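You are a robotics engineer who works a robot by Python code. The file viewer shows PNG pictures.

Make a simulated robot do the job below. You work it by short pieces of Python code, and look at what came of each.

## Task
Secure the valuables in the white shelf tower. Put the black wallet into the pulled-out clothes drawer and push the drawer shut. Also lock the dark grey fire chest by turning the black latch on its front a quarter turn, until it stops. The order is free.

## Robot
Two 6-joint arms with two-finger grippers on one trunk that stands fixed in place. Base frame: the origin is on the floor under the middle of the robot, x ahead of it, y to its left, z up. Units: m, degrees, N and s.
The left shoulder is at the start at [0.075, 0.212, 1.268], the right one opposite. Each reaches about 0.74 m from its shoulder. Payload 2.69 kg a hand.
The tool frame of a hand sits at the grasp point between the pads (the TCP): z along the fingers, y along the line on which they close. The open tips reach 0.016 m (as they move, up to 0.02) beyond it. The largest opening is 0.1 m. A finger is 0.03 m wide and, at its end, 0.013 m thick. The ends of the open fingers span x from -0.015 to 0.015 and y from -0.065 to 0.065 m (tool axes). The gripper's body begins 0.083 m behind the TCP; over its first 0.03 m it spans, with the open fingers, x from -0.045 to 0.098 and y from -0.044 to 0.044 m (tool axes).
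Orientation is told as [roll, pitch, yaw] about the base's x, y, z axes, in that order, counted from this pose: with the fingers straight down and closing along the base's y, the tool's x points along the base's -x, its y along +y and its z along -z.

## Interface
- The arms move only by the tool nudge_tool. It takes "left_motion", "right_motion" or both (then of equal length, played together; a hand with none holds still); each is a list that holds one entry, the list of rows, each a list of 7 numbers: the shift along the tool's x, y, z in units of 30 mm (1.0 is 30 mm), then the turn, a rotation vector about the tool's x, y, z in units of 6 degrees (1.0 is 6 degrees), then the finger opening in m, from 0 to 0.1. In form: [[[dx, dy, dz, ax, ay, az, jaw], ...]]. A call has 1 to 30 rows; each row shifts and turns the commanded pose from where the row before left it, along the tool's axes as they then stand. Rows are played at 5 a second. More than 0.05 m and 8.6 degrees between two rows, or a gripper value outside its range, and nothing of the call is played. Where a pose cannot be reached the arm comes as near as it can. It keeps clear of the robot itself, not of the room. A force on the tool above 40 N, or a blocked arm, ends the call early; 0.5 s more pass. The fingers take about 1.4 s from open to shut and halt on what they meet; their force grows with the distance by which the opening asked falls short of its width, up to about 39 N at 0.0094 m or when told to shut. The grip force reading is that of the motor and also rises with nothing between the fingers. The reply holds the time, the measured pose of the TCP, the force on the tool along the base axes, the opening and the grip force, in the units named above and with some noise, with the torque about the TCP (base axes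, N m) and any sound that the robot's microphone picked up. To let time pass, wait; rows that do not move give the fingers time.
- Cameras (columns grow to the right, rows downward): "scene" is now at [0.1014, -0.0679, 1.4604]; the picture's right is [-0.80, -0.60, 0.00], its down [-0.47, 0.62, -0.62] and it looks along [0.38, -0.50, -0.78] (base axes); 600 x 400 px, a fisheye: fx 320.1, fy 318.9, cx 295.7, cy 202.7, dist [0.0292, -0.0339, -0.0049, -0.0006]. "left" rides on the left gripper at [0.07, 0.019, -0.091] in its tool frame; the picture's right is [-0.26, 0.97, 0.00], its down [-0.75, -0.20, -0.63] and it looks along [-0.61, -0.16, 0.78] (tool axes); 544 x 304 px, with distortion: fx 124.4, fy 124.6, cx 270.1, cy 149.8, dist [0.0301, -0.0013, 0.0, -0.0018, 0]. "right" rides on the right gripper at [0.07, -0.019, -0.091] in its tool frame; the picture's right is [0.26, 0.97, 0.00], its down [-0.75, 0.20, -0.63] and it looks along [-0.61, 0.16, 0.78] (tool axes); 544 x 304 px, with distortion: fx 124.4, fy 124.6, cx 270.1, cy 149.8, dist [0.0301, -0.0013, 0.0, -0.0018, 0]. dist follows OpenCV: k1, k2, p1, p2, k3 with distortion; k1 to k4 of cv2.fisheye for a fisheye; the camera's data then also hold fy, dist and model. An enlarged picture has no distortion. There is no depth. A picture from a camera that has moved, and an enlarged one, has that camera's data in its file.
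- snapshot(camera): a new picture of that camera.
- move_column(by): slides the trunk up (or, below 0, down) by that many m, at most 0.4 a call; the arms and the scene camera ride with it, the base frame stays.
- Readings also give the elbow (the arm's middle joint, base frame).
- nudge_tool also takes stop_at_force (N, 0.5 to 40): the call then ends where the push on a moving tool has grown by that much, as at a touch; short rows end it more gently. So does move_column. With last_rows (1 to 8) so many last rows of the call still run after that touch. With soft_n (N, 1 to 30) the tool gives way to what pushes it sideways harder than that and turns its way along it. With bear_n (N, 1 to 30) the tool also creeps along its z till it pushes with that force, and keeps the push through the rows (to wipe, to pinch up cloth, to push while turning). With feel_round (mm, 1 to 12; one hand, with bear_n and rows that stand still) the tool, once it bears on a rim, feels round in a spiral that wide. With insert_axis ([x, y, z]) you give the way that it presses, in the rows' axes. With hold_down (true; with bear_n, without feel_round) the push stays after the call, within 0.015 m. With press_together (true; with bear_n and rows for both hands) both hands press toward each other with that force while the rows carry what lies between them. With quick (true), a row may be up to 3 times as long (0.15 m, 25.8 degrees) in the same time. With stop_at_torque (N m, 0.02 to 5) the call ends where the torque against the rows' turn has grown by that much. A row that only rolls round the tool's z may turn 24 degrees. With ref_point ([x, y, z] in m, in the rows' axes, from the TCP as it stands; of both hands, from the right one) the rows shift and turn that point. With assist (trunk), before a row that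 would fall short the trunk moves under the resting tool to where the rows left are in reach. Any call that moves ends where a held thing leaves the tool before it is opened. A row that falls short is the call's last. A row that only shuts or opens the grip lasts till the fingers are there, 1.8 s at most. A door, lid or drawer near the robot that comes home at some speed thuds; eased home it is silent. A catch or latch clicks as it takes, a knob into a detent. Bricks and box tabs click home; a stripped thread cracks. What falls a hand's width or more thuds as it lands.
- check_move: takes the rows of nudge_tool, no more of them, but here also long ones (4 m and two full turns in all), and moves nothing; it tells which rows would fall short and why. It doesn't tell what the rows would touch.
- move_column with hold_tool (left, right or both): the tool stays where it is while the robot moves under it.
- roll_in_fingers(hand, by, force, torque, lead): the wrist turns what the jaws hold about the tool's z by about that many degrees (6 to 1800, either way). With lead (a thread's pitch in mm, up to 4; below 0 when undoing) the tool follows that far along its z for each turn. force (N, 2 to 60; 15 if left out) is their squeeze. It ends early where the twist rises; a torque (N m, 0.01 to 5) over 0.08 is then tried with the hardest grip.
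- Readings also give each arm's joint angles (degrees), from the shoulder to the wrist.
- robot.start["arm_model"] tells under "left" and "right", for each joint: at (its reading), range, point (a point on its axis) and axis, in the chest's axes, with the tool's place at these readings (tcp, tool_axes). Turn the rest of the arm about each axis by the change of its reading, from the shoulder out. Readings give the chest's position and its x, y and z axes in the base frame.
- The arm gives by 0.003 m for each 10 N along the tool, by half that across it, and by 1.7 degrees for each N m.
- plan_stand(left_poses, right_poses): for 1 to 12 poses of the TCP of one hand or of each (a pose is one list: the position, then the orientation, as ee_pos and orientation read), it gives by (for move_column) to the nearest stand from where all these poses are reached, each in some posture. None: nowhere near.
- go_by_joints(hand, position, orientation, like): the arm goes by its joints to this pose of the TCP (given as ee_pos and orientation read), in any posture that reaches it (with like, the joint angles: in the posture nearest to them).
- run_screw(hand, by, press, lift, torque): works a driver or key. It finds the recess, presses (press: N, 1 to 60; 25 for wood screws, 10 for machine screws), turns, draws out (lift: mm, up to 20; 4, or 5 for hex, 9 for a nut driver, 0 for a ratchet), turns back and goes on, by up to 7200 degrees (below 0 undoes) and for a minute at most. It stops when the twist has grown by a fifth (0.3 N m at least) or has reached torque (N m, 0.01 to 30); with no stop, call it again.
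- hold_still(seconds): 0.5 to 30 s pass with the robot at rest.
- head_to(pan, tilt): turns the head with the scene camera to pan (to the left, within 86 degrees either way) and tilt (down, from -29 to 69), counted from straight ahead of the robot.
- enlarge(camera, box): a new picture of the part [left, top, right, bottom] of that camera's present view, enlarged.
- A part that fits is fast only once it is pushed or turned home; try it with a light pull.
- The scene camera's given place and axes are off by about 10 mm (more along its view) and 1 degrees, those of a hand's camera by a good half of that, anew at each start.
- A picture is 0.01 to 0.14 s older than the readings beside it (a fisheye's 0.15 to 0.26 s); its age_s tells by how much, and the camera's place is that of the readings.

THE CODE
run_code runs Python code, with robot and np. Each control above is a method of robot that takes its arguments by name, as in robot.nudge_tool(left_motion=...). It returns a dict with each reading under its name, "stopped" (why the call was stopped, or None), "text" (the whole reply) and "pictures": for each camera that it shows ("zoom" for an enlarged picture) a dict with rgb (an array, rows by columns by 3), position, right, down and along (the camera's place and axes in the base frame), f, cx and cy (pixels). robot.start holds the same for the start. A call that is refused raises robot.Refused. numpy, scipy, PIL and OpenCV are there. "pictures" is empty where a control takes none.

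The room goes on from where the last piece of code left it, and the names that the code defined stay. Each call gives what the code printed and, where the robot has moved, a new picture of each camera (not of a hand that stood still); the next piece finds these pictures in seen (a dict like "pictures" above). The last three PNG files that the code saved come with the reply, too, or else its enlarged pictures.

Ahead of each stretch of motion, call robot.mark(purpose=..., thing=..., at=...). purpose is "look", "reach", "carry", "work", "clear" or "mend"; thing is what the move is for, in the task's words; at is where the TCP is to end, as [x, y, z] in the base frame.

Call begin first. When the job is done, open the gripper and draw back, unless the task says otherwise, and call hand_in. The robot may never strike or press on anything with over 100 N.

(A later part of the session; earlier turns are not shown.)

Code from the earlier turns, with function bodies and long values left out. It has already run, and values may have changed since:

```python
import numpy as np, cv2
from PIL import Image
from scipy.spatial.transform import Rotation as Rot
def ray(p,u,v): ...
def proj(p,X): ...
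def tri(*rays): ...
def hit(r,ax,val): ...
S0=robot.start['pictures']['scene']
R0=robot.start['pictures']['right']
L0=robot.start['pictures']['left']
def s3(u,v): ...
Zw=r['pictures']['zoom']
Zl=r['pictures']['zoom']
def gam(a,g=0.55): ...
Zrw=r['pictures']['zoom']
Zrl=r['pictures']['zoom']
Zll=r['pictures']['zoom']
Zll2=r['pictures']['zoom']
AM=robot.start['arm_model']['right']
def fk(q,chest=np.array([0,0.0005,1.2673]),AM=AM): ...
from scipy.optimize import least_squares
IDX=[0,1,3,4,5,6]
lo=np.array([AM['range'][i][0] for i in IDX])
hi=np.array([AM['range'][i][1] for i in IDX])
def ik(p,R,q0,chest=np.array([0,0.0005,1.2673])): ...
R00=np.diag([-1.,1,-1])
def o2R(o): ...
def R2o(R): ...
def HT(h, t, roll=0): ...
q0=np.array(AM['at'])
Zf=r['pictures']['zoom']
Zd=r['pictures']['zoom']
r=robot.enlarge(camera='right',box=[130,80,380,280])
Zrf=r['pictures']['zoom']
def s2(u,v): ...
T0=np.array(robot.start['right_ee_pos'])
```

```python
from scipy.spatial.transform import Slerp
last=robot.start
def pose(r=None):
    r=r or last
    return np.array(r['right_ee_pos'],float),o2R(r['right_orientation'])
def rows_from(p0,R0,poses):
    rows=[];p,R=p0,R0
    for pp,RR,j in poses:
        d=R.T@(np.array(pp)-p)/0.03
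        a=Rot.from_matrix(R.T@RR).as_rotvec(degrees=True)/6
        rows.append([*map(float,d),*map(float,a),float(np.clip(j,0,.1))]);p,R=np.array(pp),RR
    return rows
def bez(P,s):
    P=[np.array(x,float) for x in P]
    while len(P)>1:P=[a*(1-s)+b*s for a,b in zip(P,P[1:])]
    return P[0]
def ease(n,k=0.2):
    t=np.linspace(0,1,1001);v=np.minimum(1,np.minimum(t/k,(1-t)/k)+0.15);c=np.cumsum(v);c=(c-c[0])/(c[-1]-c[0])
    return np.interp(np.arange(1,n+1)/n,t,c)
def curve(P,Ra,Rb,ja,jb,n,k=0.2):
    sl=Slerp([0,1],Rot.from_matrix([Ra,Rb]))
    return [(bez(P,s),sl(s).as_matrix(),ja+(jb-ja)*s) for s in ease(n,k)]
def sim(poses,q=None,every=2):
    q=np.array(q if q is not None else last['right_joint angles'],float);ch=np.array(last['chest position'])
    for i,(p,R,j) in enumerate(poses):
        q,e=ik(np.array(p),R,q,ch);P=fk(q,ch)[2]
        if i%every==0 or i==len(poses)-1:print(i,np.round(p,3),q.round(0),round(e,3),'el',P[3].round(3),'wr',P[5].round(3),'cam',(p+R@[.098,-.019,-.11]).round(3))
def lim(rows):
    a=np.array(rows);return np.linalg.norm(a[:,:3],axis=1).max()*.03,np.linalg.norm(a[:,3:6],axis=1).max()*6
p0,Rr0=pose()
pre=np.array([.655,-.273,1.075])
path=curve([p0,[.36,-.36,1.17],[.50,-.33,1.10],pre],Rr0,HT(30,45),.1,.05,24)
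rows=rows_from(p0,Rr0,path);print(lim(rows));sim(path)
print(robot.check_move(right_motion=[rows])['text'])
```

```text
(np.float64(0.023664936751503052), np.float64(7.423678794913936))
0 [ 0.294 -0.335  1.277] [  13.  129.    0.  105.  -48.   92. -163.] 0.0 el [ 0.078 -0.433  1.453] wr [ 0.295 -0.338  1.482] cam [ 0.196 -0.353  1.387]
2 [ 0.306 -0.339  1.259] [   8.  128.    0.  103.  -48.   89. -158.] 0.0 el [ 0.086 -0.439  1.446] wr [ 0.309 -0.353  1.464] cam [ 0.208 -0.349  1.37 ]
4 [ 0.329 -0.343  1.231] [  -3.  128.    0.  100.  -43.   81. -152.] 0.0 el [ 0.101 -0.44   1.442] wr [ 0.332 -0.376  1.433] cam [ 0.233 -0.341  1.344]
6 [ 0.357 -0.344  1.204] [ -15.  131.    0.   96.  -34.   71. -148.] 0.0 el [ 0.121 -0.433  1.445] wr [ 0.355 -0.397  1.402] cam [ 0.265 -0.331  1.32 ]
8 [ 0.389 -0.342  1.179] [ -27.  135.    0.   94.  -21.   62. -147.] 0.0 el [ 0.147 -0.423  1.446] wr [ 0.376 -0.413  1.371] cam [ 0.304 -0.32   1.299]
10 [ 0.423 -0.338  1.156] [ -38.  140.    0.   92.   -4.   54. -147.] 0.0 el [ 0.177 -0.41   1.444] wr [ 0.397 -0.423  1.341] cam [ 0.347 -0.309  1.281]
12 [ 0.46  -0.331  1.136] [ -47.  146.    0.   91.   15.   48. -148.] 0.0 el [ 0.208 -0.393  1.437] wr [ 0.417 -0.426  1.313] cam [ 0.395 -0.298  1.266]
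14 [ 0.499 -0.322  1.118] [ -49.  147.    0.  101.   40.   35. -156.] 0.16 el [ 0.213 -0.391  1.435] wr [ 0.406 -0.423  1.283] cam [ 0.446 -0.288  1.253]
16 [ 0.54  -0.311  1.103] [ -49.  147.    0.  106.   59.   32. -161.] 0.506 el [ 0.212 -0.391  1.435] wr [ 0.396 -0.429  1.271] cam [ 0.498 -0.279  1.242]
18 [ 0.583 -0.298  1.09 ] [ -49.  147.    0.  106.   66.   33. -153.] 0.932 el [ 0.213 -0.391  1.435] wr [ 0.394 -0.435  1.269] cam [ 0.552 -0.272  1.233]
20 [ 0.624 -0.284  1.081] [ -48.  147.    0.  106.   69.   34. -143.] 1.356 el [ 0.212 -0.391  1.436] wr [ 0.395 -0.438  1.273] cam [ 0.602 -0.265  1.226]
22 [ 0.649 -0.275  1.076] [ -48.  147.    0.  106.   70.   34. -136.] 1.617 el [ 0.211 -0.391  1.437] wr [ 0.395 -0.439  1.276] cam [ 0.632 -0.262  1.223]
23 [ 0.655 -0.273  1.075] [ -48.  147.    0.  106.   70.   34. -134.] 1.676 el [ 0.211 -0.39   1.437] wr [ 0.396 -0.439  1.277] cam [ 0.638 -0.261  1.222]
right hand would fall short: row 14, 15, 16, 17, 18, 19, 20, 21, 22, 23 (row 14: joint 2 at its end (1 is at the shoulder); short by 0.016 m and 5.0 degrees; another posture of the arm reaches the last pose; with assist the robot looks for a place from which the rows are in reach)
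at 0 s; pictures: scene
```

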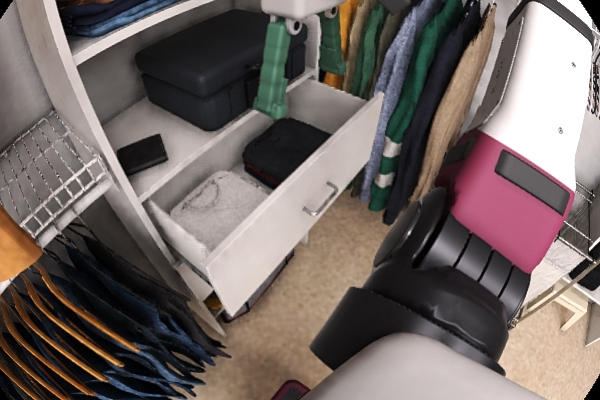

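```python
def jsim(qa,qb,n=12,ch=None):
    ch=np.array(last['chest position']) if ch is None else ch
    for s in np.linspace(0,1,n+1):
        q=qa+(qb-qa)*s;p,R,P=fk(q,ch)
        print(round(s,2),'tcp',p.round(3),'z',R[:,2].round(2),'el',P[3].round(3),'wr',P[5].round(3),'cam',(p+R@[.098,-.019,-.11]).round(3))
for pre in ([.58,-.305,1.09],[.64,-.28,1.08]):
    qb,e=ik(np.array(pre),HT(30,45),[40,40,0,60,-130,60,-30]);print(qb,e)
    jsim(q0,qb)
print(R2o(HT(30,45)))
```

```text
[  34.173    49.056     0.       77.1028 -111.5189   74.2375  -28.1495] 3.929829259790646e-11
0.0 tcp [ 0.291 -0.334  1.281] z [ 0.  0. -1.] el [ 0.075 -0.432  1.455] wr [ 0.291 -0.334  1.486] cam [ 0.193 -0.353  1.391]
0.08 tcp [ 0.314 -0.348  1.272] z [ 0.1   0.04 -0.99] el [ 0.081 -0.451  1.429] wr [ 0.294 -0.357  1.476] cam [ 0.204 -0.352  1.372]
0.17 tcp [ 0.338 -0.361  1.262] z [ 0.18  0.08 -0.98] el [ 0.089 -0.468  1.401] wr [ 0.3   -0.378  1.463] cam [ 0.222 -0.348  1.354]
0.25 tcp [ 0.362 -0.372  1.251] z [ 0.26  0.12 -0.96] el [ 0.098 -0.48   1.373] wr [ 0.308 -0.397  1.447] cam [ 0.245 -0.342  1.337]
0.33 tcp [ 0.387 -0.38   1.237] z [ 0.34  0.16 -0.93] el [ 0.11  -0.489  1.343] wr [ 0.319 -0.412  1.428] cam [ 0.274 -0.335  1.323]
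0.42 tcp [ 0.413 -0.385  1.223] z [ 0.4   0.19 -0.9 ] el [ 0.124 -0.493  1.313] wr [ 0.331 -0.425  1.407] cam [ 0.307 -0.329  1.311]
0.5 tcp [ 0.438 -0.387  1.207] z [ 0.45  0.22 -0.86] el [ 0.139 -0.493  1.284] wr [ 0.345 -0.433  1.384] cam [ 0.343 -0.323  1.301]
0.58 tcp [ 0.464 -0.385  1.189] z [ 0.5   0.25 -0.83] el [ 0.155 -0.489  1.255] wr [ 0.361 -0.436  1.359] cam [ 0.381 -0.317  1.292]
0.67 tcp [ 0.489 -0.379  1.17 ] z [ 0.54  0.27 -0.8 ] el [ 0.172 -0.481  1.228] wr [ 0.379 -0.435  1.334] cam [ 0.42  -0.313  1.284]
0.75 tcp [ 0.513 -0.368  1.151] z [ 0.57  0.29 -0.77] el [ 0.189 -0.469  1.202] wr [ 0.397 -0.429  1.308] cam [ 0.458 -0.31   1.275]
0.83 tcp [ 0.537 -0.353  1.13 ] z [ 0.59  0.32 -0.74] el [ 0.207 -0.454  1.178] wr [ 0.416 -0.417  1.283] cam [ 0.496 -0.306  1.265]
0.92 tcp [ 0.559 -0.332  1.11 ] z [ 0.6   0.33 -0.72] el [ 0.224 -0.434  1.156] wr [ 0.436 -0.4    1.258] cam [ 0.531 -0.301  1.252]
1.0 tcp [ 0.58  -0.305  1.09 ] z [ 0.61  0.35 -0.71] el [ 0.241 -0.411  1.137] wr [ 0.455 -0.378  1.235] cam [ 0.563 -0.293  1.237]
[  45.0469   39.7668    0.       60.1732 -119.8488   72.2526  -35.4879] 3.635352872569079e-10
0.0 tcp [ 0.291 -0.334  1.281] z [ 0.  0. -1.] el [ 0.075 -0.432  1.455] wr [ 0.291 -0.334  1.486] cam [ 0.193 -0.353  1.391]
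0.08 tcp [ 0.321 -0.352  1.277] z [ 0.13  0.05 -0.99] el [ 0.081 -0.453  1.426] wr [ 0.294 -0.362  1.48 ] cam [ 0.207 -0.356  1.373]
0.17 tcp [ 0.351 -0.369  1.271] z [ 0.24  0.1  -0.97] el [ 0.09  -0.471  1.395] wr [ 0.301 -0.389  1.469] cam [ 0.229 -0.356  1.356]
0.25 tcp [ 0.381 -0.385  1.263] z [ 0.34  0.14 -0.93] el [ 0.102 -0.483  1.364] wr [ 0.311 -0.413  1.454] cam [ 0.258 -0.355  1.341]
0.33 tcp [ 0.412 -0.397  1.253] z [ 0.43  0.17 -0.89] el [ 0.118 -0.49   1.332] wr [ 0.324 -0.433  1.434] cam [ 0.292 -0.352  1.328]
0.42 tcp [ 0.443 -0.406  1.239] z [ 0.5   0.2  -0.84] el [ 0.137 -0.493  1.3  ] wr [ 0.341 -0.448  1.412] cam [ 0.331 -0.348  1.317]
0.5 tcp [ 0.475 -0.41   1.222] z [ 0.55  0.23 -0.8 ] el [ 0.157 -0.489  1.27 ] wr [ 0.361 -0.457  1.386] cam [ 0.373 -0.344  1.308]
0.58 tcp [ 0.506 -0.408  1.202] z [ 0.59  0.25 -0.77] el [ 0.179 -0.481  1.241] wr [ 0.384 -0.459  1.359] cam [ 0.417 -0.339  1.299]
0.67 tcp [ 0.537 -0.399  1.179] z [ 0.62  0.27 -0.74] el [ 0.203 -0.467  1.216] wr [ 0.41  -0.454  1.33 ] cam [ 0.462 -0.333  1.29 ]
0.75 tcp [ 0.566 -0.382  1.155] z [ 0.63  0.29 -0.72] el [ 0.226 -0.448  1.193] wr [ 0.437 -0.441  1.302] cam [ 0.506 -0.325  1.278]
0.83 tcp [ 0.594 -0.356  1.13 ] z [ 0.64  0.31 -0.71] el [ 0.249 -0.425  1.173] wr [ 0.464 -0.42   1.274] cam [ 0.549 -0.312  1.264]
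0.92 tcp [ 0.619 -0.322  1.104] z [ 0.63  0.33 -0.7 ] el [ 0.271 -0.397  1.157] wr [ 0.49  -0.39   1.249] cam [ 0.588 -0.293  1.247]
1.0 tcp [ 0.64 -0.28  1.08] z [ 0.61  0.35 -0.71] el [ 0.291 -0.365  1.145] wr [ 0.515 -0.353  1.225] cam [ 0.623 -0.268  1.227]
[   0.   45. -150.]
at 0 s; pictures: none, as the robot has not moved
```

```python
pre=np.array([.58,-.305,1.095])
qb,e=ik(pre,HT(30,45),[40,40,0,60,-130,60,-30])
robot.mark(purpose='reach',thing='black wallet',at=[.683,-.257,1.037])
last=robot.go_by_joints(hand='right',position=pre.tolist(),orientation=[0,45,-150],like=qb.round(1).tolist())
print(last['text'])
r=robot.snapshot(camera='right');R1=r['pictures']['right']
r=robot.snapshot(camera='scene');S1=r['pictures']['scene']
print(proj(R1,[[.698,-.325,1.012],[.62,-.289,1.0],[.662,-.189,1.012],[.748,-.225,1.012]]))
```

```text
t: 3.0
left_ee_pos: [0.2708, 0.288, 1.2787]
left_orientation: [0.1, 0.0, 0.0]
left_wrist_force: [0.3, -0.4, 0.3]
left_moment: [0.0, 0.01, -0.04]
left_width: 0.0998
left_finger_force: 0.0
left_joint angles: [15.2, 136.9, 0.0, 114.6, -41.0, 86.0, -159.1]
left_elbow: [0.0645, 0.409, 1.4814]
right_ee_pos: [0.5805, -0.3057, 1.0944]
right_orientation: [0.4, 45.1, -149.9]
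right_wrist_force: [0.4, -0.4, -0.2]
right_moment: [0.0, 0.05, -0.04]
right_width: 0.1
right_finger_force: 0.0
right_joint angles: [34.6, 49.4, 0.0, 77.7, -111.7, 74.7, -27.4]
right_elbow: [0.2427, -0.4144, 1.1368]
trunk travel left (down, up): [-0.825, 0.115]
chest position: [-0.0001, 0.0004, 1.2673]
chest axes: [[1.0, 0.0001, 0.0001], [-0.0001, 1.0, 0.0001], [-0.0001, -0.0001, 1.0]]
head pan, tilt: [-52.9, 51.5]
[[311.6731 110.878 ]
 [267.0458 130.5645]
 [238.2845  67.7515]
 [287.5499  51.5178]]
at 3 s; pictures: scene, right
```

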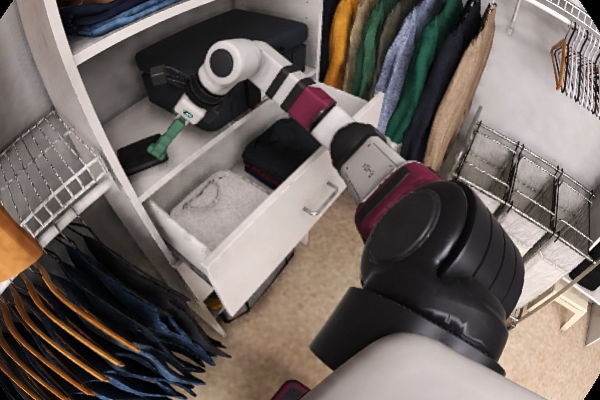

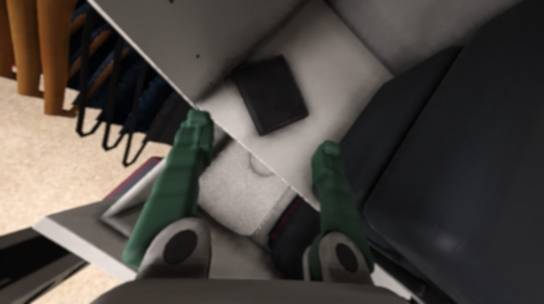

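```python
def zoom(cam,box,name,g=.6,k=2):
    r=robot.enlarge(camera=cam,box=box);Z=dict(r['pictures']['zoom'])
    a=gam(Z['rgb'],g)
    if k!=1:
        a=np.array(Image.fromarray(a).resize((a.shape[1]*k,a.shape[0]*k),Image.LANCZOS))
        Z['f']*=k;Z['cx']=(Z['cx']+.5)*k-.5;Z['cy']=(Z['cy']+.5)*k-.5
    Z['img']=a;Image.fromarray(a).save(name);return Z
Z1=zoom('right',[215,45,325,145],'a.png')
Z1s=zoom('scene',[235,50,305,120],'b.png',.5,1)
Z1a=zoom('scene',[140,20,360,200],'c.png',.8,2)
```

```text
at 3 s; pictures: a.png, b.png, c.png
```

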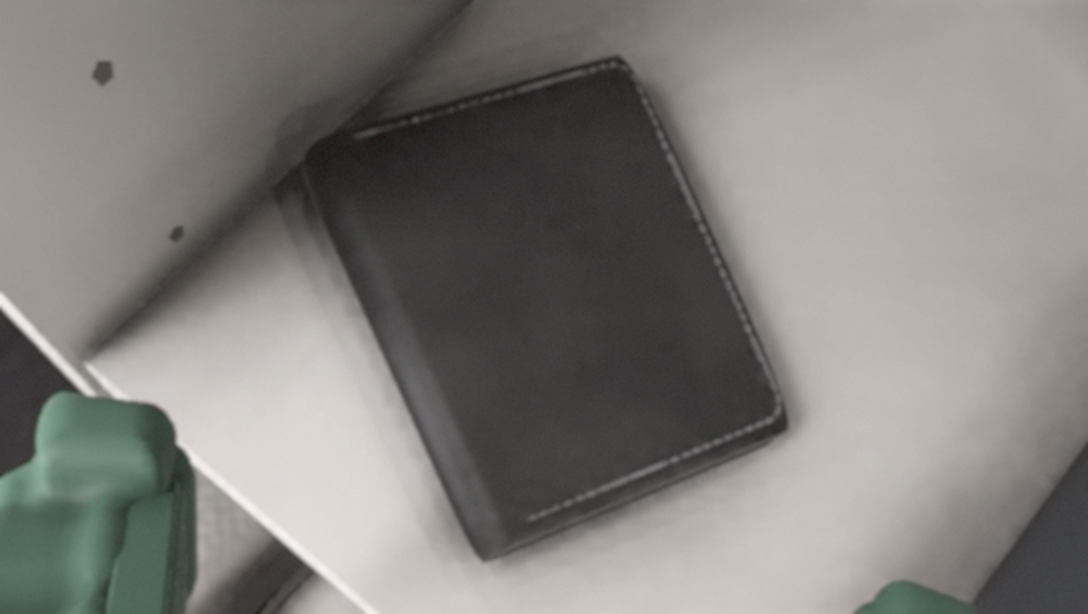

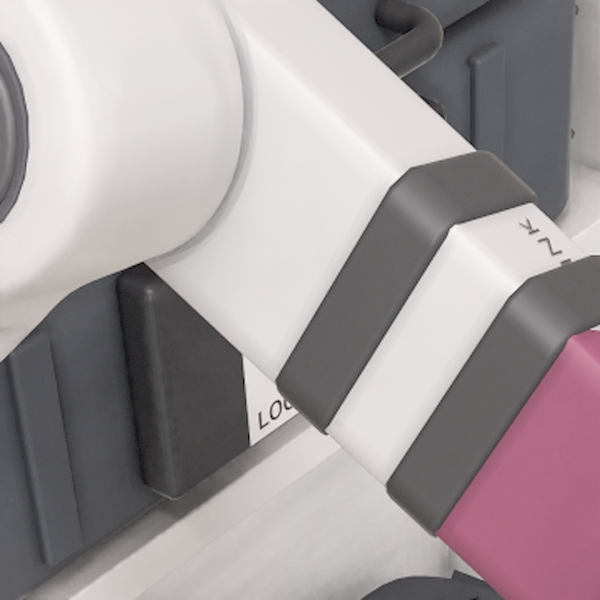

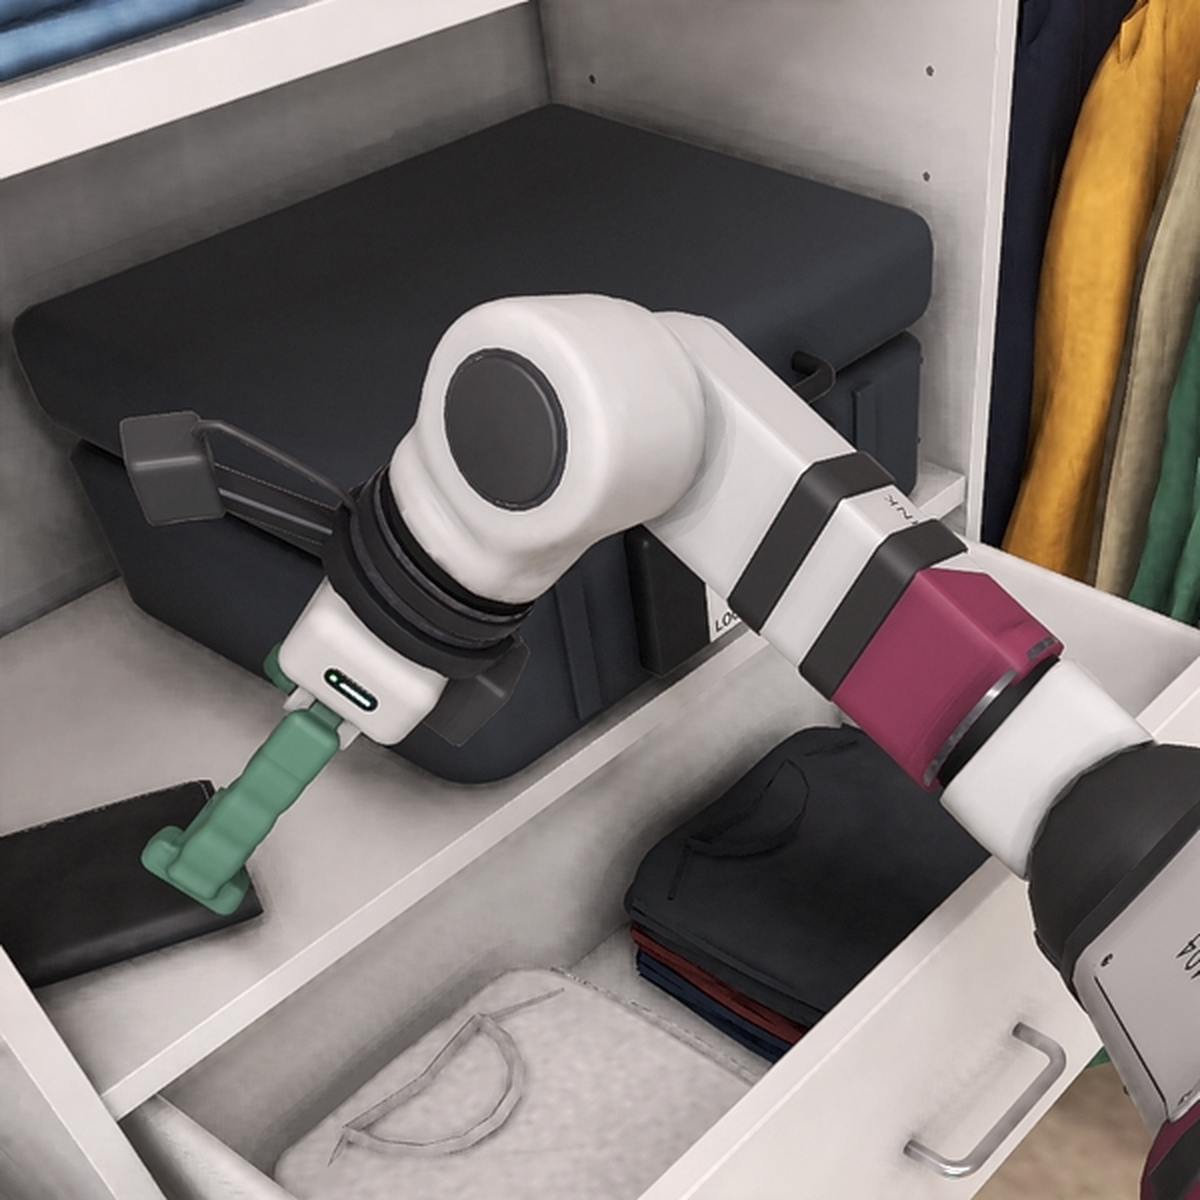

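```python
obs={'right':[(Z1,788,425),(Zrw,212,171),(Zw,415,209)],'far':[(Z1,624,55),(Zrw,283,206),(Zw,147,288)],'near':[(Z1,482,561),(Zrw,256,127),(Zw,474,353)],'left':[(Z1,298,157),(Zrw,330,167)],'shelf':[(Z1,84,362),(Zrw,357,122),(Zw,300,553)]}
for k,o in obs.items():
    print(k,*tri(*[ray(*a) for a in o]),'hand only',*tri(*[ray(*a) for a in o[:2]]))
for z in (1.0,1.005,1.01,1.015):
    C=np.array([hit(ray(Z1,*a),2,z) for a in [(791,425),(624,54),(298,152),(482,562)]])
    print(z,C[:,:2].round(4).tolist(),np.linalg.norm(C-np.roll(C,-1,0),axis=1),C.mean(0),np.degrees(np.arctan2(*(C[1]-C[0])[1::-1])),np.degrees(np.arctan2(*(C[2]-C[3])[1::-1])))
print([hit(ray(Z1,*a),2,.996) for a in [(84,362),(380,610),(470,2)]])
```

```text
right [ 0.6887 -0.3241  1.0173] [0.0027 0.0015 0.0039] hand only [ 0.6848 -0.3252  1.0193] [0.0006 0.0006]
far [ 0.7384 -0.2242  1.015 ] [0.0027 0.0027 0.003 ] hand only [ 0.7272 -0.2283  1.023 ] [0.0015 0.0015]
near [ 0.6049 -0.2871  1.0111] [0.0031 0.0042 0.0043] hand only [ 0.6007 -0.2898  1.0174] [0.002 0.002]
left [ 0.6436 -0.1925  1.0206] [0.0031 0.0031] hand only [ 0.6436 -0.1925  1.0206] [0.0031 0.0031]
shelf [ 0.5764 -0.1814  1.0047] [0.0024 0.003  0.0032] hand only [ 0.5736 -0.1856  1.0098] [0.0006 0.0006]
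1.0 [[0.698, -0.3283], [0.7491, -0.2179], [0.6554, -0.1763], [0.604, -0.2872]] [0.1216 0.1025 0.1222 0.1026] [ 0.6766 -0.2524  1.    ] 65.18494388235331 65.13965568984518
1.005 [[0.6947, -0.3275], [0.7445, -0.2197], [0.653, -0.1792], [0.6029, -0.2874]] [0.1187 0.1    0.1193 0.1001] [ 0.6738 -0.2535  1.005 ] 65.18494388235332 65.13965568984518
1.01 [[0.6913, -0.3267], [0.7399, -0.2216], [0.6507, -0.1821], [0.6018, -0.2877]] [0.1158 0.0976 0.1163 0.0977] [ 0.6709 -0.2545  1.01  ] 65.18494388235332 65.13965568984517
1.015 [[0.688, -0.326], [0.7353, -0.2235], [0.6484, -0.185], [0.6007, -0.2879]] [0.1129 0.0951 0.1134 0.0952] [ 0.6681 -0.2556  1.015 ] 65.18494388235331 65.13965568984517
[array([ 0.5747, -0.1771,  0.996 ]), array([ 0.5764, -0.2753,  0.996 ]), array([ 0.7287, -0.1751,  0.996 ])]
at 3 s; pictures: none, as the robot has not moved
```

```python
r1=last
Z1b=zoom('right',[165,100,365,220],'a.png',.7)
Z1c=zoom('right',[20,130,220,290],'b.png',.9)
Image.fromarray(gam(Zrw['rgb'],.6)).resize((1632,912),Image.LANCZOS).save('c.png')
print(Zrw['rgb'].shape)
```

```text
(307, 544, 3)
at 3 s; pictures: a.png, b.png, c.png
```

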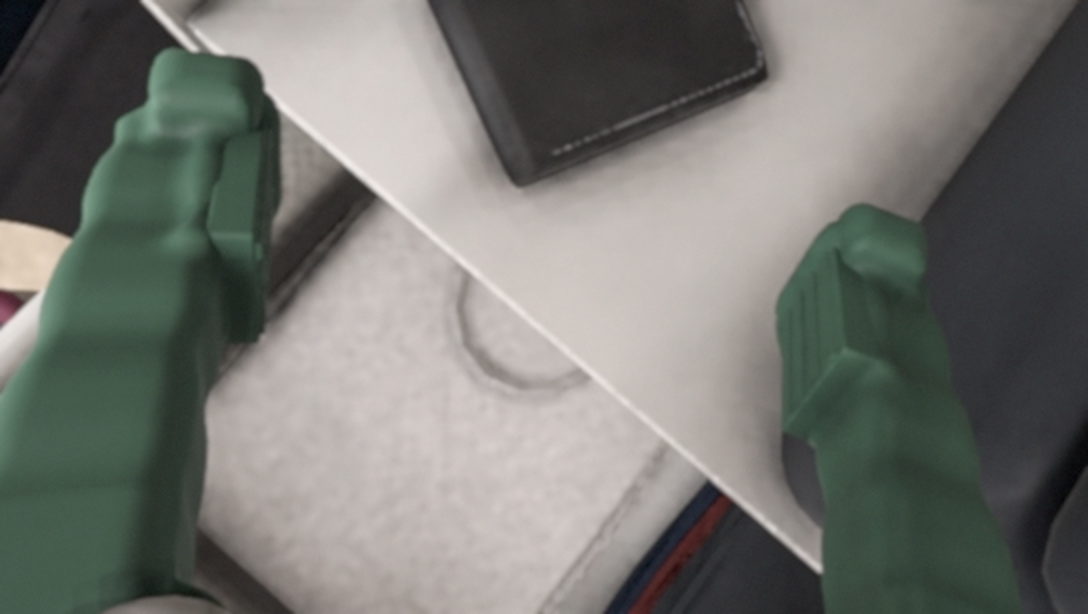

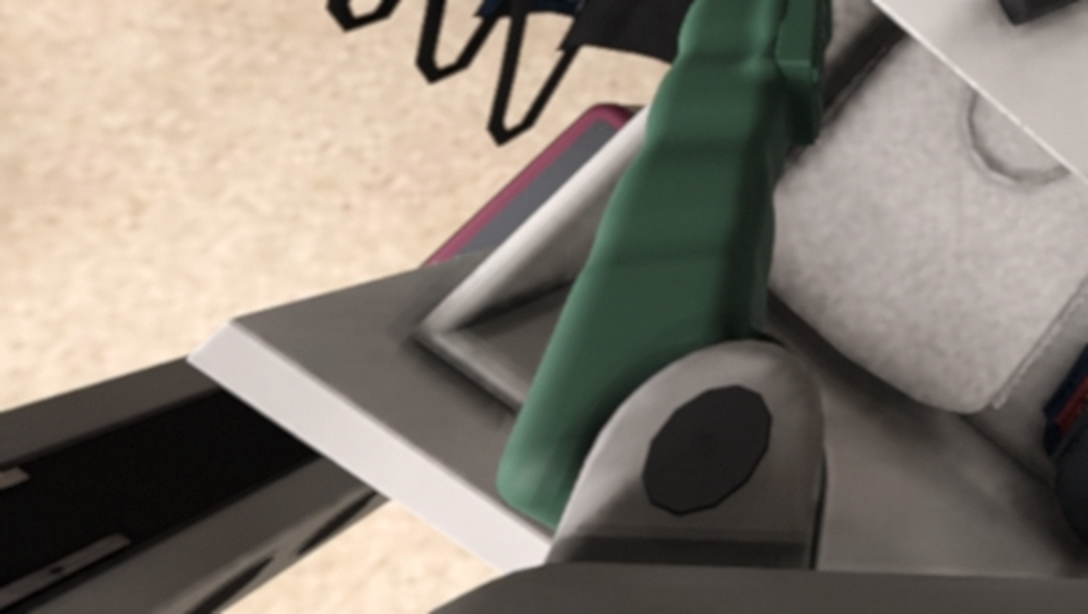

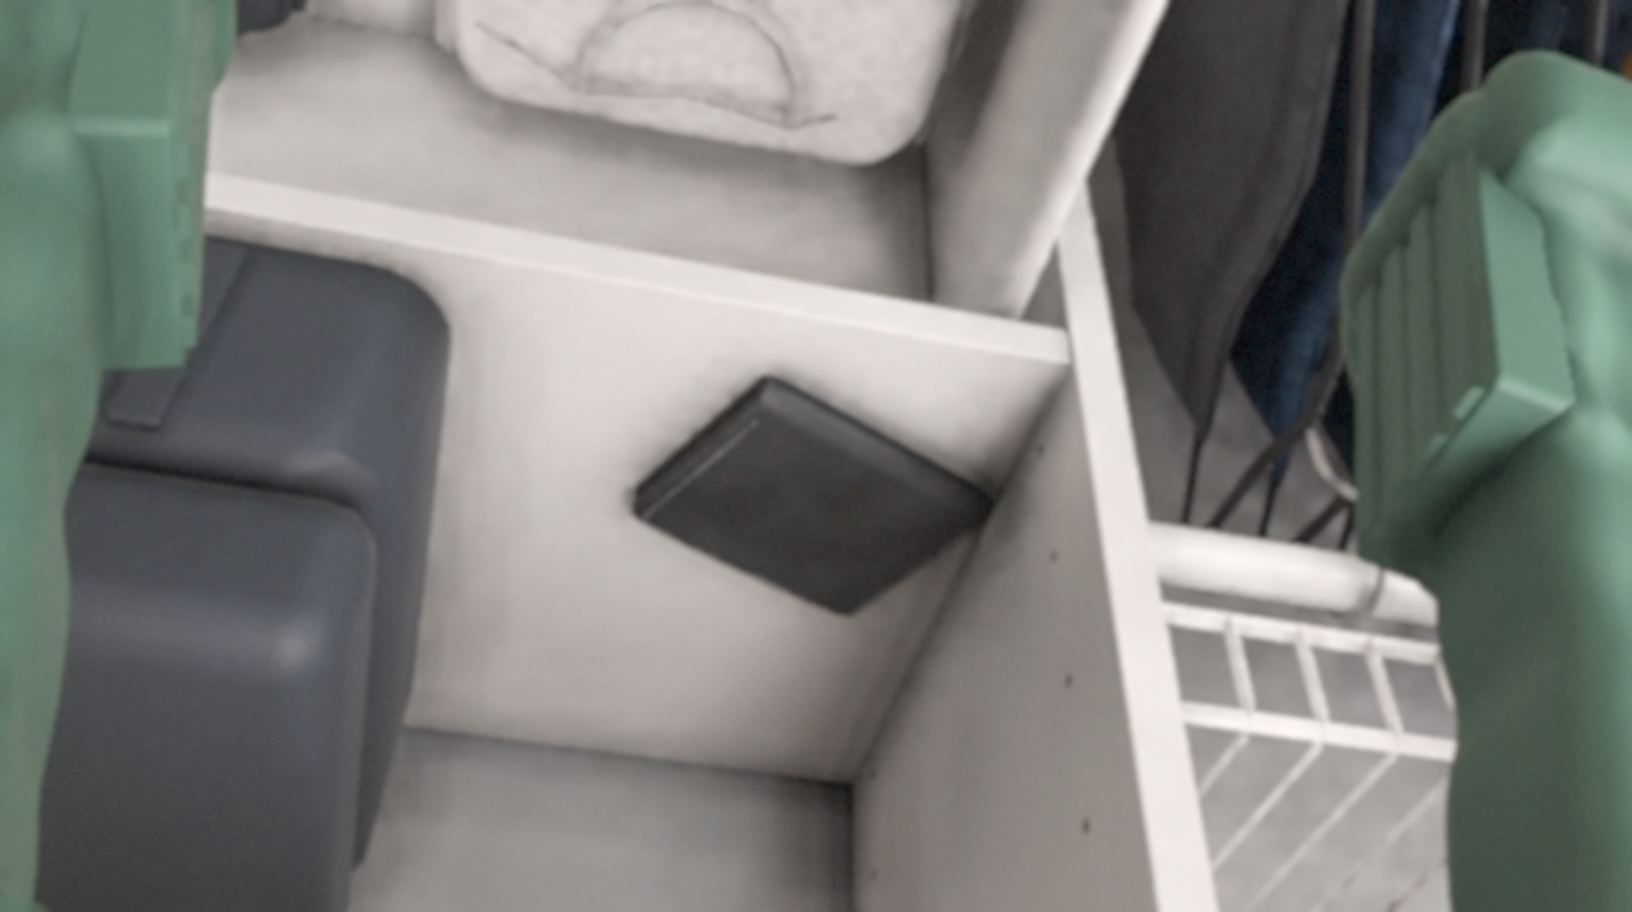

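```python
def w3(u,v):return ((u+.5)/3-.5,(v+.5)/(912/307)-.5)
# camera correction: 6 numbers in the camera's own axes (right,down,along)
def corr(p,c):
    B=np.stack([p['right'],p['down'],p['along']],1).astype(float)
    B2=B@Rot.from_rotvec(c[3:]).as_matrix()
    q=dict(p);q['position']=np.array(p['position'])+B@c[:3];q['right'],q['down'],q['along']=B2.T
    return q
def ob(cam,p,u,v,sig):
    o,d=ray(p,u,v);B=np.stack([p['right'],p['down'],p['along']],1).astype(float)
    return dict(cam=cam,o=o,B=B,d=np.linalg.solve(B,d),sig=sig)
OB={
'hole1':[ob('r',Z1,177,233,.003),ob('r',Zrw,*w3(1040,449),.003)],
'hole2':[ob('r',Z1,103,72,.003),ob('r',Zrw,*w3(1054,556),.003)],
'shelfLt':[ob('r',Z1,84,362,.005),ob('r',Zrw,*w3(1070,364),.003),ob('s',Zw,300,553,.002)],
'shelfLb':[ob('r',Zrw,*w3(1066,327),.003),ob('s',Zw,314,580,.002)],
'wR':[ob('r',Z1,786,418,.006),ob('r',Zrw,*w3(636,514),.004),ob('s',Zw,414,207,.003)],
'wF':[ob('r',Z1,622,56,.006),ob('r',Zrw,*w3(846,613),.004),ob('s',Zw,147,288,.003)],
'fLo':[ob('r',Z1c,187,359,.004),ob('s',Zd,197,553,.003),ob('r',Zrf,*s2(726,127),.005),ob('l',L0,*s3(480,434),.008)],
'fLi':[ob('r',Z1c,232,320,.004),ob('s',Zd,183,543,.003),ob('r',Zrf,*s2(718,137),.005)],
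'colR':[ob('s',Zd,216,295,.003),ob('r',Zrw,*w3(577,88),.004)],
'colL':[ob('s',Zd,133,369,.003),ob('r',Zrw,*w3(795,124),.004)],
'fR':[ob('s',S0,*s3(1148,280),.004),ob('r',R0,*s3(143,146),.005),ob('l',L0,*s3(95,520),.005)],
'fLb':[ob('s',S0,*s3(695,952),.004),ob('r',R0,*s3(900,288),.008),ob('l',L0,*s3(581,347),.006)],
'hL':[ob('s',Zd,493,378,.003),ob('r',R0,*s3(708,259),.006),ob('l',L0,*s3(385,415),.006)],
'hR':[ob('s',Zd,562,305,.003),ob('r',R0,*s3(619,234),.006),ob('l',L0,*s3(337,428),.006)],
'shelfRt':[ob('r',Zrl,158,80,.004),ob('l',Zll,210,121,.003),ob('s',Zl,571,235,.002)],
'labBL':[ob('s',Z1s,250,446,.002),ob('l',Zll,361,100,.003)],
'labTR':[ob('r',Zrl,268,155,.004),ob('l',Zll,233,177,.003)],
}
P0=pose(robot.start);P1=pose(r1)
# gripper points: (name, sx, sy, hand pose, observation)
GO=[('pin',1,-1,P0,ob('r',Zrf,*s2(312,505),.008)),('pin',1,1,P0,ob('r',Zrf,*s2(820,540),.008)),('pin',1,-1,P1,ob('r',Z1c,707,450,.006)),
('pin',1,-1,P0,ob('s',Zf,450,70,.002)),('pin',1,1,P0,ob('s',Zf,286,160,.002)),
('pt',1,-1,P1,ob('r',Z1b,252,236,.005)),('pt',1,1,P1,ob('r',Z1b,843,348,.005)),('pt',-1,1,P1,ob('r',Z1b,784,430,.006)),('pt',-1,-1,P1,ob('r',Z1b,252,340,.008)),
('pt',1,-1,P0,ob('s',Zf,444,288,.002)),('pt',-1,-1,P0,ob('s',Zf,383,265,.002)),('pt',1,1,P0,ob('s',Zf,249,423,.003)),
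('pb',1,-1,P1,ob('r',Z1b,266,130,.006)),('pb',1,1,P1,ob('r',Z1b,835,250,.005)),('pb',1,-1,P0,ob('s',Zf,450,378,.002)),('pb',-1,-1,P0,ob('s',Zf,387,351,.002))]
G0={'pin':[.013,.033,-.075],'pt':[.01,.046,-.02],'pb':[.01,.054,.011]}
def bundle(OB,GO,extra=None):
    names=list(OB);gn=list(G0)
    X0=[tri(*[(o['o'],o['B']@o['d']) for o in OB[n]])[0] for n in names]
    x0=np.r_[np.zeros(18),np.ravel([G0[g] for g in gn]),np.ravel(X0)]
    def unp(x):return dict(zip('srl',x[:18].reshape(3,6))),dict(zip(gn,x[18:18+3*len(gn)].reshape(-1,3))),dict(zip(names,x[18+3*len(gn):].reshape(-1,3)))
    def res1(o,X,C):
        c=C[o['cam']];oo=o['o']+o['B']@c[:3];d=o['B']@Rot.from_rotvec(c[3:]).apply(o['d'])
        v=X-oo;n=np.linalg.norm(v);return (v/n-d)/np.hypot(o['sig'],(.0005/n if o['cam']!='r' or n>.16 else 0))
    def f(x):
        C,G,X=unp(x);r=[C['s']/np.r_[.008,.008,.012,[.012]*3],C['r']/np.r_[[.004]*3,[.008]*3],C['l']/np.r_[[.004]*3,[.008]*3]]
        for n in names:
            for o in OB[n]:r.append(res1(o,X[n],C))
        for g,sx,sy,(p,R),o in GO:r.append(res1(o,p+R@(G[g]*[sx,sy,1]),C))
        if extra:r.append(extra(C,G,X))
        return np.concatenate(r)
    s=least_squares(f,x0,loss='soft_l1',f_scale=2);print('cost',s.cost,len(s.fun))
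    return unp(s.x)
CC,G,X=bundle(OB,GO)
for k in CC:print(k,CC[k][:3],np.degrees(CC[k][3:]))
print(G)
for k in X:print(k,X[k])
Z1k=corr(Z1,CC['r'])
for z in (1.005,1.01,1.015,1.02):
    C=np.array([hit(ray(Z1k,*a),2,z) for a in [(791,425),(624,54),(298,152),(482,562)]])
    print(z,C[:,:2].round(4).tolist(),np.linalg.norm(C-np.roll(C,-1,0),axis=1),C.mean(0))
```

```text
cost 16.86525624978522 201
s [-0.0036 -0.0059  0.0049] [-0.2068  0.4933 -0.1527]
r [ 0.0021 -0.0014  0.0018] [-0.1439  0.0094  0.2559]
l [-0.0014  0.0007 -0.0031] [-0.2041 -0.8294 -0.4522]
{'pin': array([ 0.0116,  0.0328, -0.0748]), 'pt': array([ 0.0104,  0.0439, -0.0211]), 'pb': array([0.0108, 0.0512, 0.0057])}
hole1 [ 0.6138 -0.1832  1.0165]
hole2 [ 0.6138 -0.1829  1.0644]
shelfLt [ 0.5769 -0.1838  1.005 ]
shelfLb [ 0.5771 -0.1831  0.9881]
wR [ 0.6856 -0.3242  1.0211]
wF [ 0.733  -0.2275  1.0183]
fLo [ 0.3581 -0.1685  1.0038]
fLi [ 0.3704 -0.1684  1.0017]
colR [ 0.6129 -0.3822  0.8535]
colL [ 0.6111 -0.2847  0.849 ]
fR [ 0.3579 -0.8066  1.0061]
fLb [ 0.3578 -0.1678  0.7488]
hL [ 0.3544 -0.4419  0.8758]
hR [ 0.3554 -0.5427  0.8724]
shelfRt [ 0.5769 -0.7956  1.0075]
labBL [ 0.5681 -0.5516  1.0236]
labTR [ 0.5691 -0.63    1.0911]
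1.005 [[0.696, -0.3289], [0.7459, -0.2222], [0.6554, -0.1815], [0.6051, -0.2887]] [0.1178 0.0992 0.1184 0.0994] [ 0.6756 -0.2553  1.005 ]
1.01 [[0.6927, -0.3281], [0.7413, -0.2241], [0.653, -0.1844], [0.604, -0.2889]] [0.1148 0.0968 0.1154 0.0969] [ 0.6728 -0.2563  1.01  ]
1.015 [[0.6893, -0.3273], [0.7367, -0.2259], [0.6507, -0.1872], [0.6029, -0.2891]] [0.1119 0.0943 0.1125 0.0945] [ 0.6699 -0.2574  1.015 ]
1.02 [[0.686, -0.3265], [0.7322, -0.2278], [0.6484, -0.1901], [0.6018, -0.2893]] [0.109  0.0919 0.1096 0.092 ] [ 0.6671 -0.2584  1.02  ]
at 3 s; pictures: none, as the robot has not moved
```

```python
def show(r):
    print('t',r['t'],'stopped',r['stopped'],'pos',r['right_ee_pos'],'ori',r['right_orientation'],'F',r['right_wrist_force'],'M',r['right_moment'],'w',r['right_width'],'gf',r['right_finger_force'],'q',r['right_joint angles'],'chest',r['chest position'])
    for l in r['text'].split('\n'):
        if not l.startswith(('t:','left_','right_','trunk','chest','head')):print('  >',l)
def go(poses,start=None,**kw):
    global last
    p,R=start or pose()
    rows=rows_from(p,R,poses)
    last=robot.nudge_tool(right_motion=[rows],**kw);show(last);return last
def chk(poses,start=None):
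    p,R=start or pose();rows=rows_from(p,R,poses);print(lim(rows));print(robot.check_move(right_motion=[rows])['text'])
RA=HT(30,45)
cmd=(pre,RA)
above=np.array([.667,-.259,1.054])
path=curve([pre,[.655,-.266,1.088],above],RA,RA,.1,.055,7)
chk(path+[(above-[0,0,.02],RA,.055)],cmd)
robot.mark(purpose='reach',thing='black wallet',at=[.667,-.259,1.043])
go(path,cmd)
go([(above-[0,0,.003*i],RA,.055) for i in range(1,9)],(above,RA),stop_at_force=3)
Z2=zoom('right',[185,75,365,205],'a.png',.6)
```

```text
(np.float64(0.024275953682906443), np.float64(4.155594954564411e-15))
every row is in reach
t 4.7 stopped None pos [0.6685, -0.2609, 1.0535] ori [-0.4, 45.2, -150.2] F [0.0, -0.9, -0.1] M [0.01, -0.01, 0.02] w 0.0554 gf 0.1 q [49.1, 34.3, 0.0, 48.8, -122.8, 66.6, -41.2] chest [0.0003, 0.0004, 1.2673]
  > right joints allow a turn about the tool's z of: [210.0, -130.0]
t 6.3 stopped stopped in row 5 (right hand): the force on the tool changed by as much as was asked; the commanded pose now lies on the row's line, as far along as the tool got pos [0.6665, -0.2584, 1.0448] ori [-0.2, 45.1, -150.1] F [0.4, -0.9, 1.4] M [-0.04, -0.03, -0.01] w 0.0554 gf 0.1 q [48.2, 33.7, 0.0, 48.9, -122.9, 65.6, -41.6] chest [-0.0002, 0.0007, 1.2673]
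  > right joints allow a turn about the tool's z of: [210.0, -130.0]
  > stopped in row 5 (right hand): the force on the tool changed by as much as was asked; the commanded pose now lies on the row's line, as far along as the tool got
at 6 s; pictures: scene, right, a.png
```

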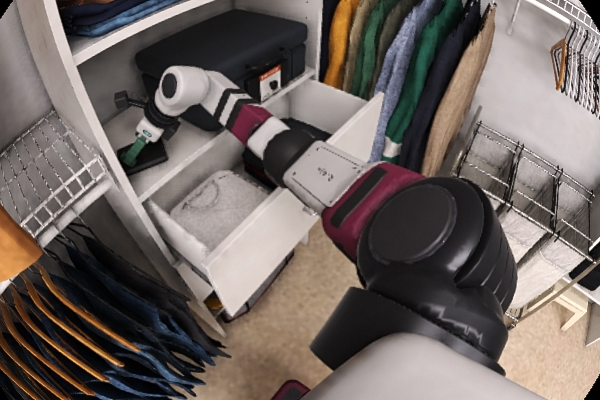

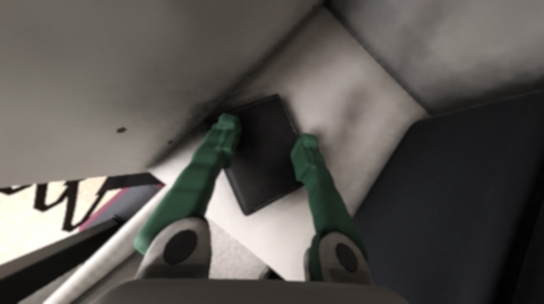

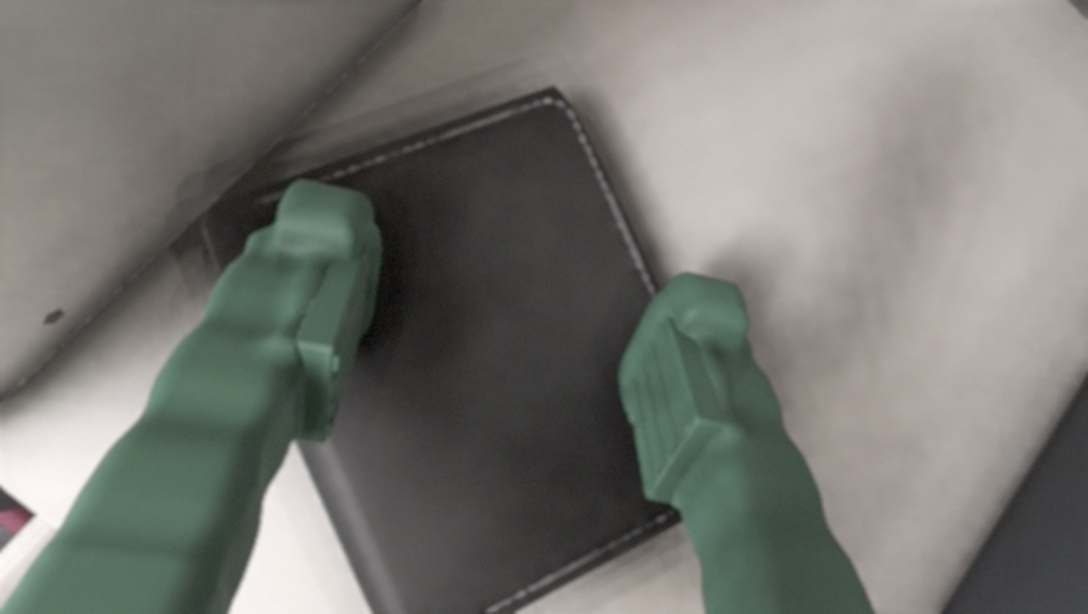

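```python
r2=last
Z2b=zoom('right',[205,85,325,225],'a.png',.55)
Z2l=zoom('scene',[245,55,295,105],'b.png',.6,1)
Z2s=zoom('scene',[105,115,185,185],'c.png',.6,1)
```

```text
at 6 s; pictures: a.png, b.png, c.png
```

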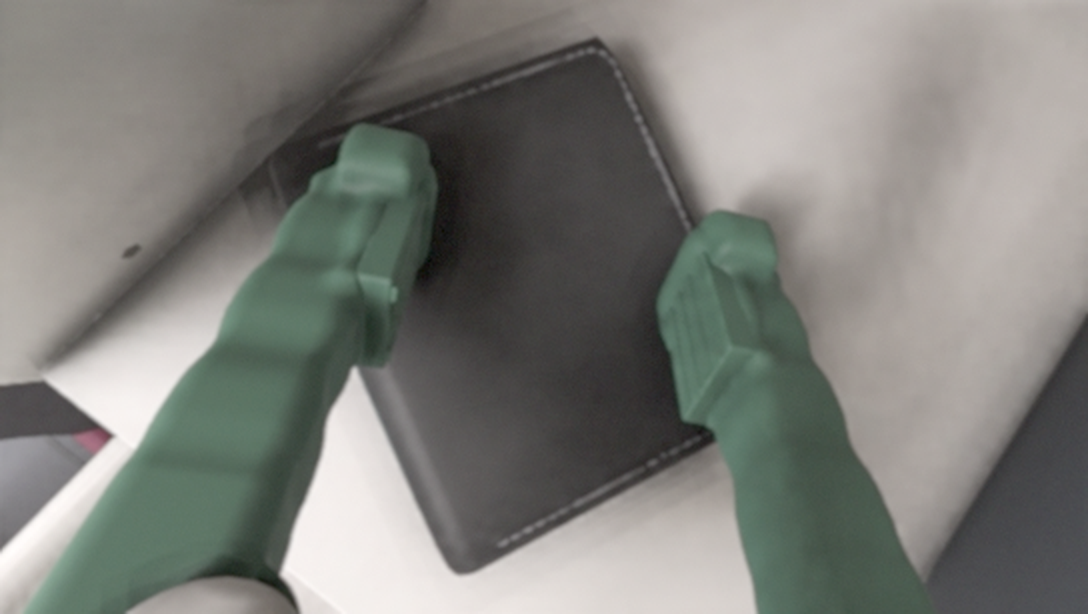

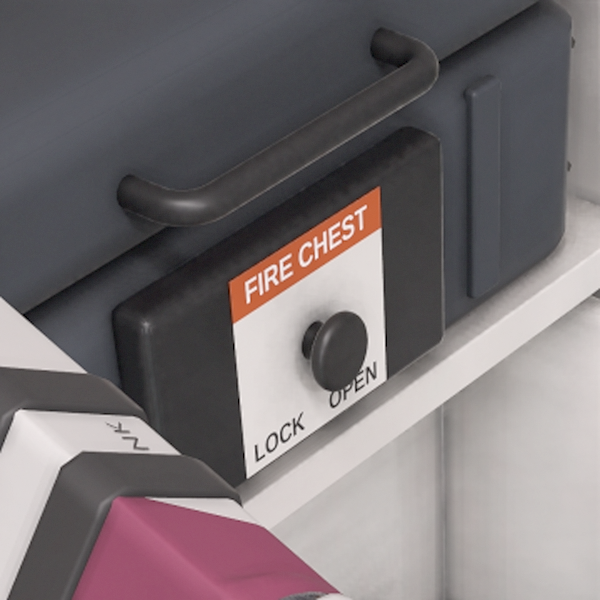

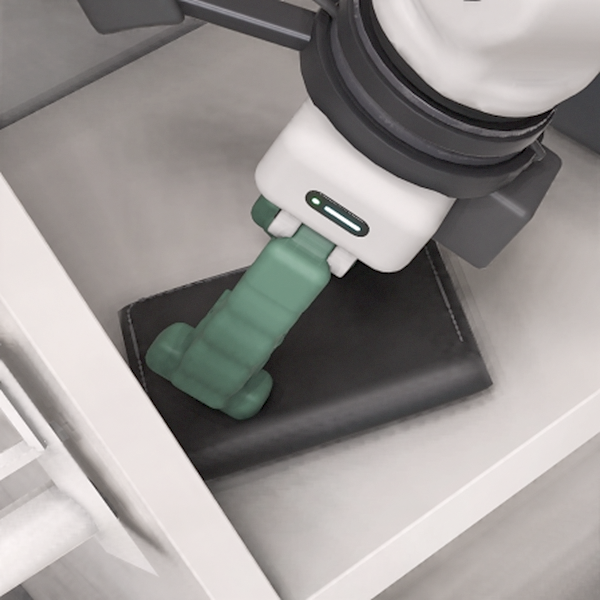

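```python
def ld(P,Q,X):
    d=(Q-P)[:2];d/=np.linalg.norm(d);return d[0]*(X-P)[1]-d[1]*(X-P)[0]
Z2k=corr(Z2b,CC['r'])
for z in (1.013,1.017,1.021):
    F=hit(ray(Z2k,598,37),2,z);F2=hit(ray(Z2k,696,226),2,z);N=hit(ray(Z2k,451,568),2,z);N2=hit(ray(Z2k,358,368),2,z);Lc=hit(ray(Z2k,269,162),2,z);E=hit(ray(Z2k,714,440),2,z)
    print(z,F,F2,N,N2,Lc,'width',ld(N,Lc,F),ld(N,Lc,F2),'len',ld(F,Lc,E), np.degrees(np.arctan2(*(Lc-N)[1::-1])))
print(tri(ray(Z2k,598,37),ray(Z1k,623,55),ray(corr(Zw,CC['s']),147,288)))
print(tri(ray(Z2k,131,251),ray(Z1k,177,233)),tri(ray(Z2k,38,368),ray(Z1k,84,362)))
print(tri(ray(Z2k,500,546),ray(Z1k,528,519)),tri(ray(Z2k,320,146),ray(Z1k,354,137)))
p,R=pose()
for sy in(-1,1):print(p+R@[-.015,sy*.034,.019])
```

```text
1.013 [ 0.7348 -0.2258  1.013 ] [ 0.7126 -0.282   1.013 ] [ 0.6019 -0.2886  1.013 ] [ 0.6243 -0.2385  1.013 ] [ 0.6486 -0.188   1.013 ] width -0.09413564799978258 -0.09762055664588325 len 0.11590981662297274 65.09670961855703
1.017 [ 0.7324 -0.2265  1.017 ] [ 0.7108 -0.2812  1.017 ] [ 0.6031 -0.2877  1.017 ] [ 0.625  -0.2389  1.017 ] [ 0.6486 -0.1897  1.017 ] width -0.09155491525924472 -0.09494428498856014 len 0.11273214413582588 65.09670961855701
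1.021 [ 0.7301 -0.2273  1.021 ] [ 0.709  -0.2804  1.021 ] [ 0.6044 -0.2867  1.021 ] [ 0.6256 -0.2393  1.021 ] [ 0.6486 -0.1915  1.021 ] width -0.08897418251870666 -0.09226801333123696 len 0.10955447164867901 65.09670961855696
(array([ 0.7317, -0.2271,  1.0195]), array([0.0006, 0.0006, 0.0004]))
(array([ 0.6133, -0.1837,  1.0182]), array([0.0004, 0.0004])) (array([ 0.5768, -0.1828,  1.005 ]), array([0.001, 0.001]))
(array([ 0.6161, -0.2911,  1.0258]), array([0.0002, 0.0002])) (array([ 0.659 , -0.1985,  1.0242]), array([0.0001, 0.0001]))
[ 0.6519 -0.2275  1.0208]
[ 0.686  -0.2863  1.0207]
at 6 s; pictures: none, as the robot has not moved
```

```python
ps=np.array([.667,-.259,1.0448]);pe=np.array([.610,-.296,1.0448])
path=curve([ps,[.645,-.285,1.0448],pe],RA,HT(6,45),.055,.055,12)
chk(path,(ps,RA))
robot.mark(purpose='work',thing='black wallet',at=pe.tolist())
go(path,(ps,RA),bear_n=5,insert_axis=[-.7071,0,.7071])
r3=last
Z3=zoom('right',[195,80,345,230],'a.png',.55)
Z3s=zoom('scene',[125,110,225,200],'c.png',.6,1)
```

```text
(np.float64(0.006923064359008826), np.float64(2.3378141437755766))
every row is in reach
t 9.0 stopped None pos [0.6103, -0.2954, 1.0445] ori [0.1, 45.4, -173.9] F [1.5, 0.5, 5.6] M [0.05, -0.02, 0.06] w 0.0554 gf 0.4 q [33.5, 38.4, 0.0, 83.1, -141.0, 71.2, -0.1] chest [0.0, -0.0, 1.2675]
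  > right joints allow a turn about the tool's z of: [170.0, -170.0]
at 9 s; pictures: scene, right, a.png, c.png
```

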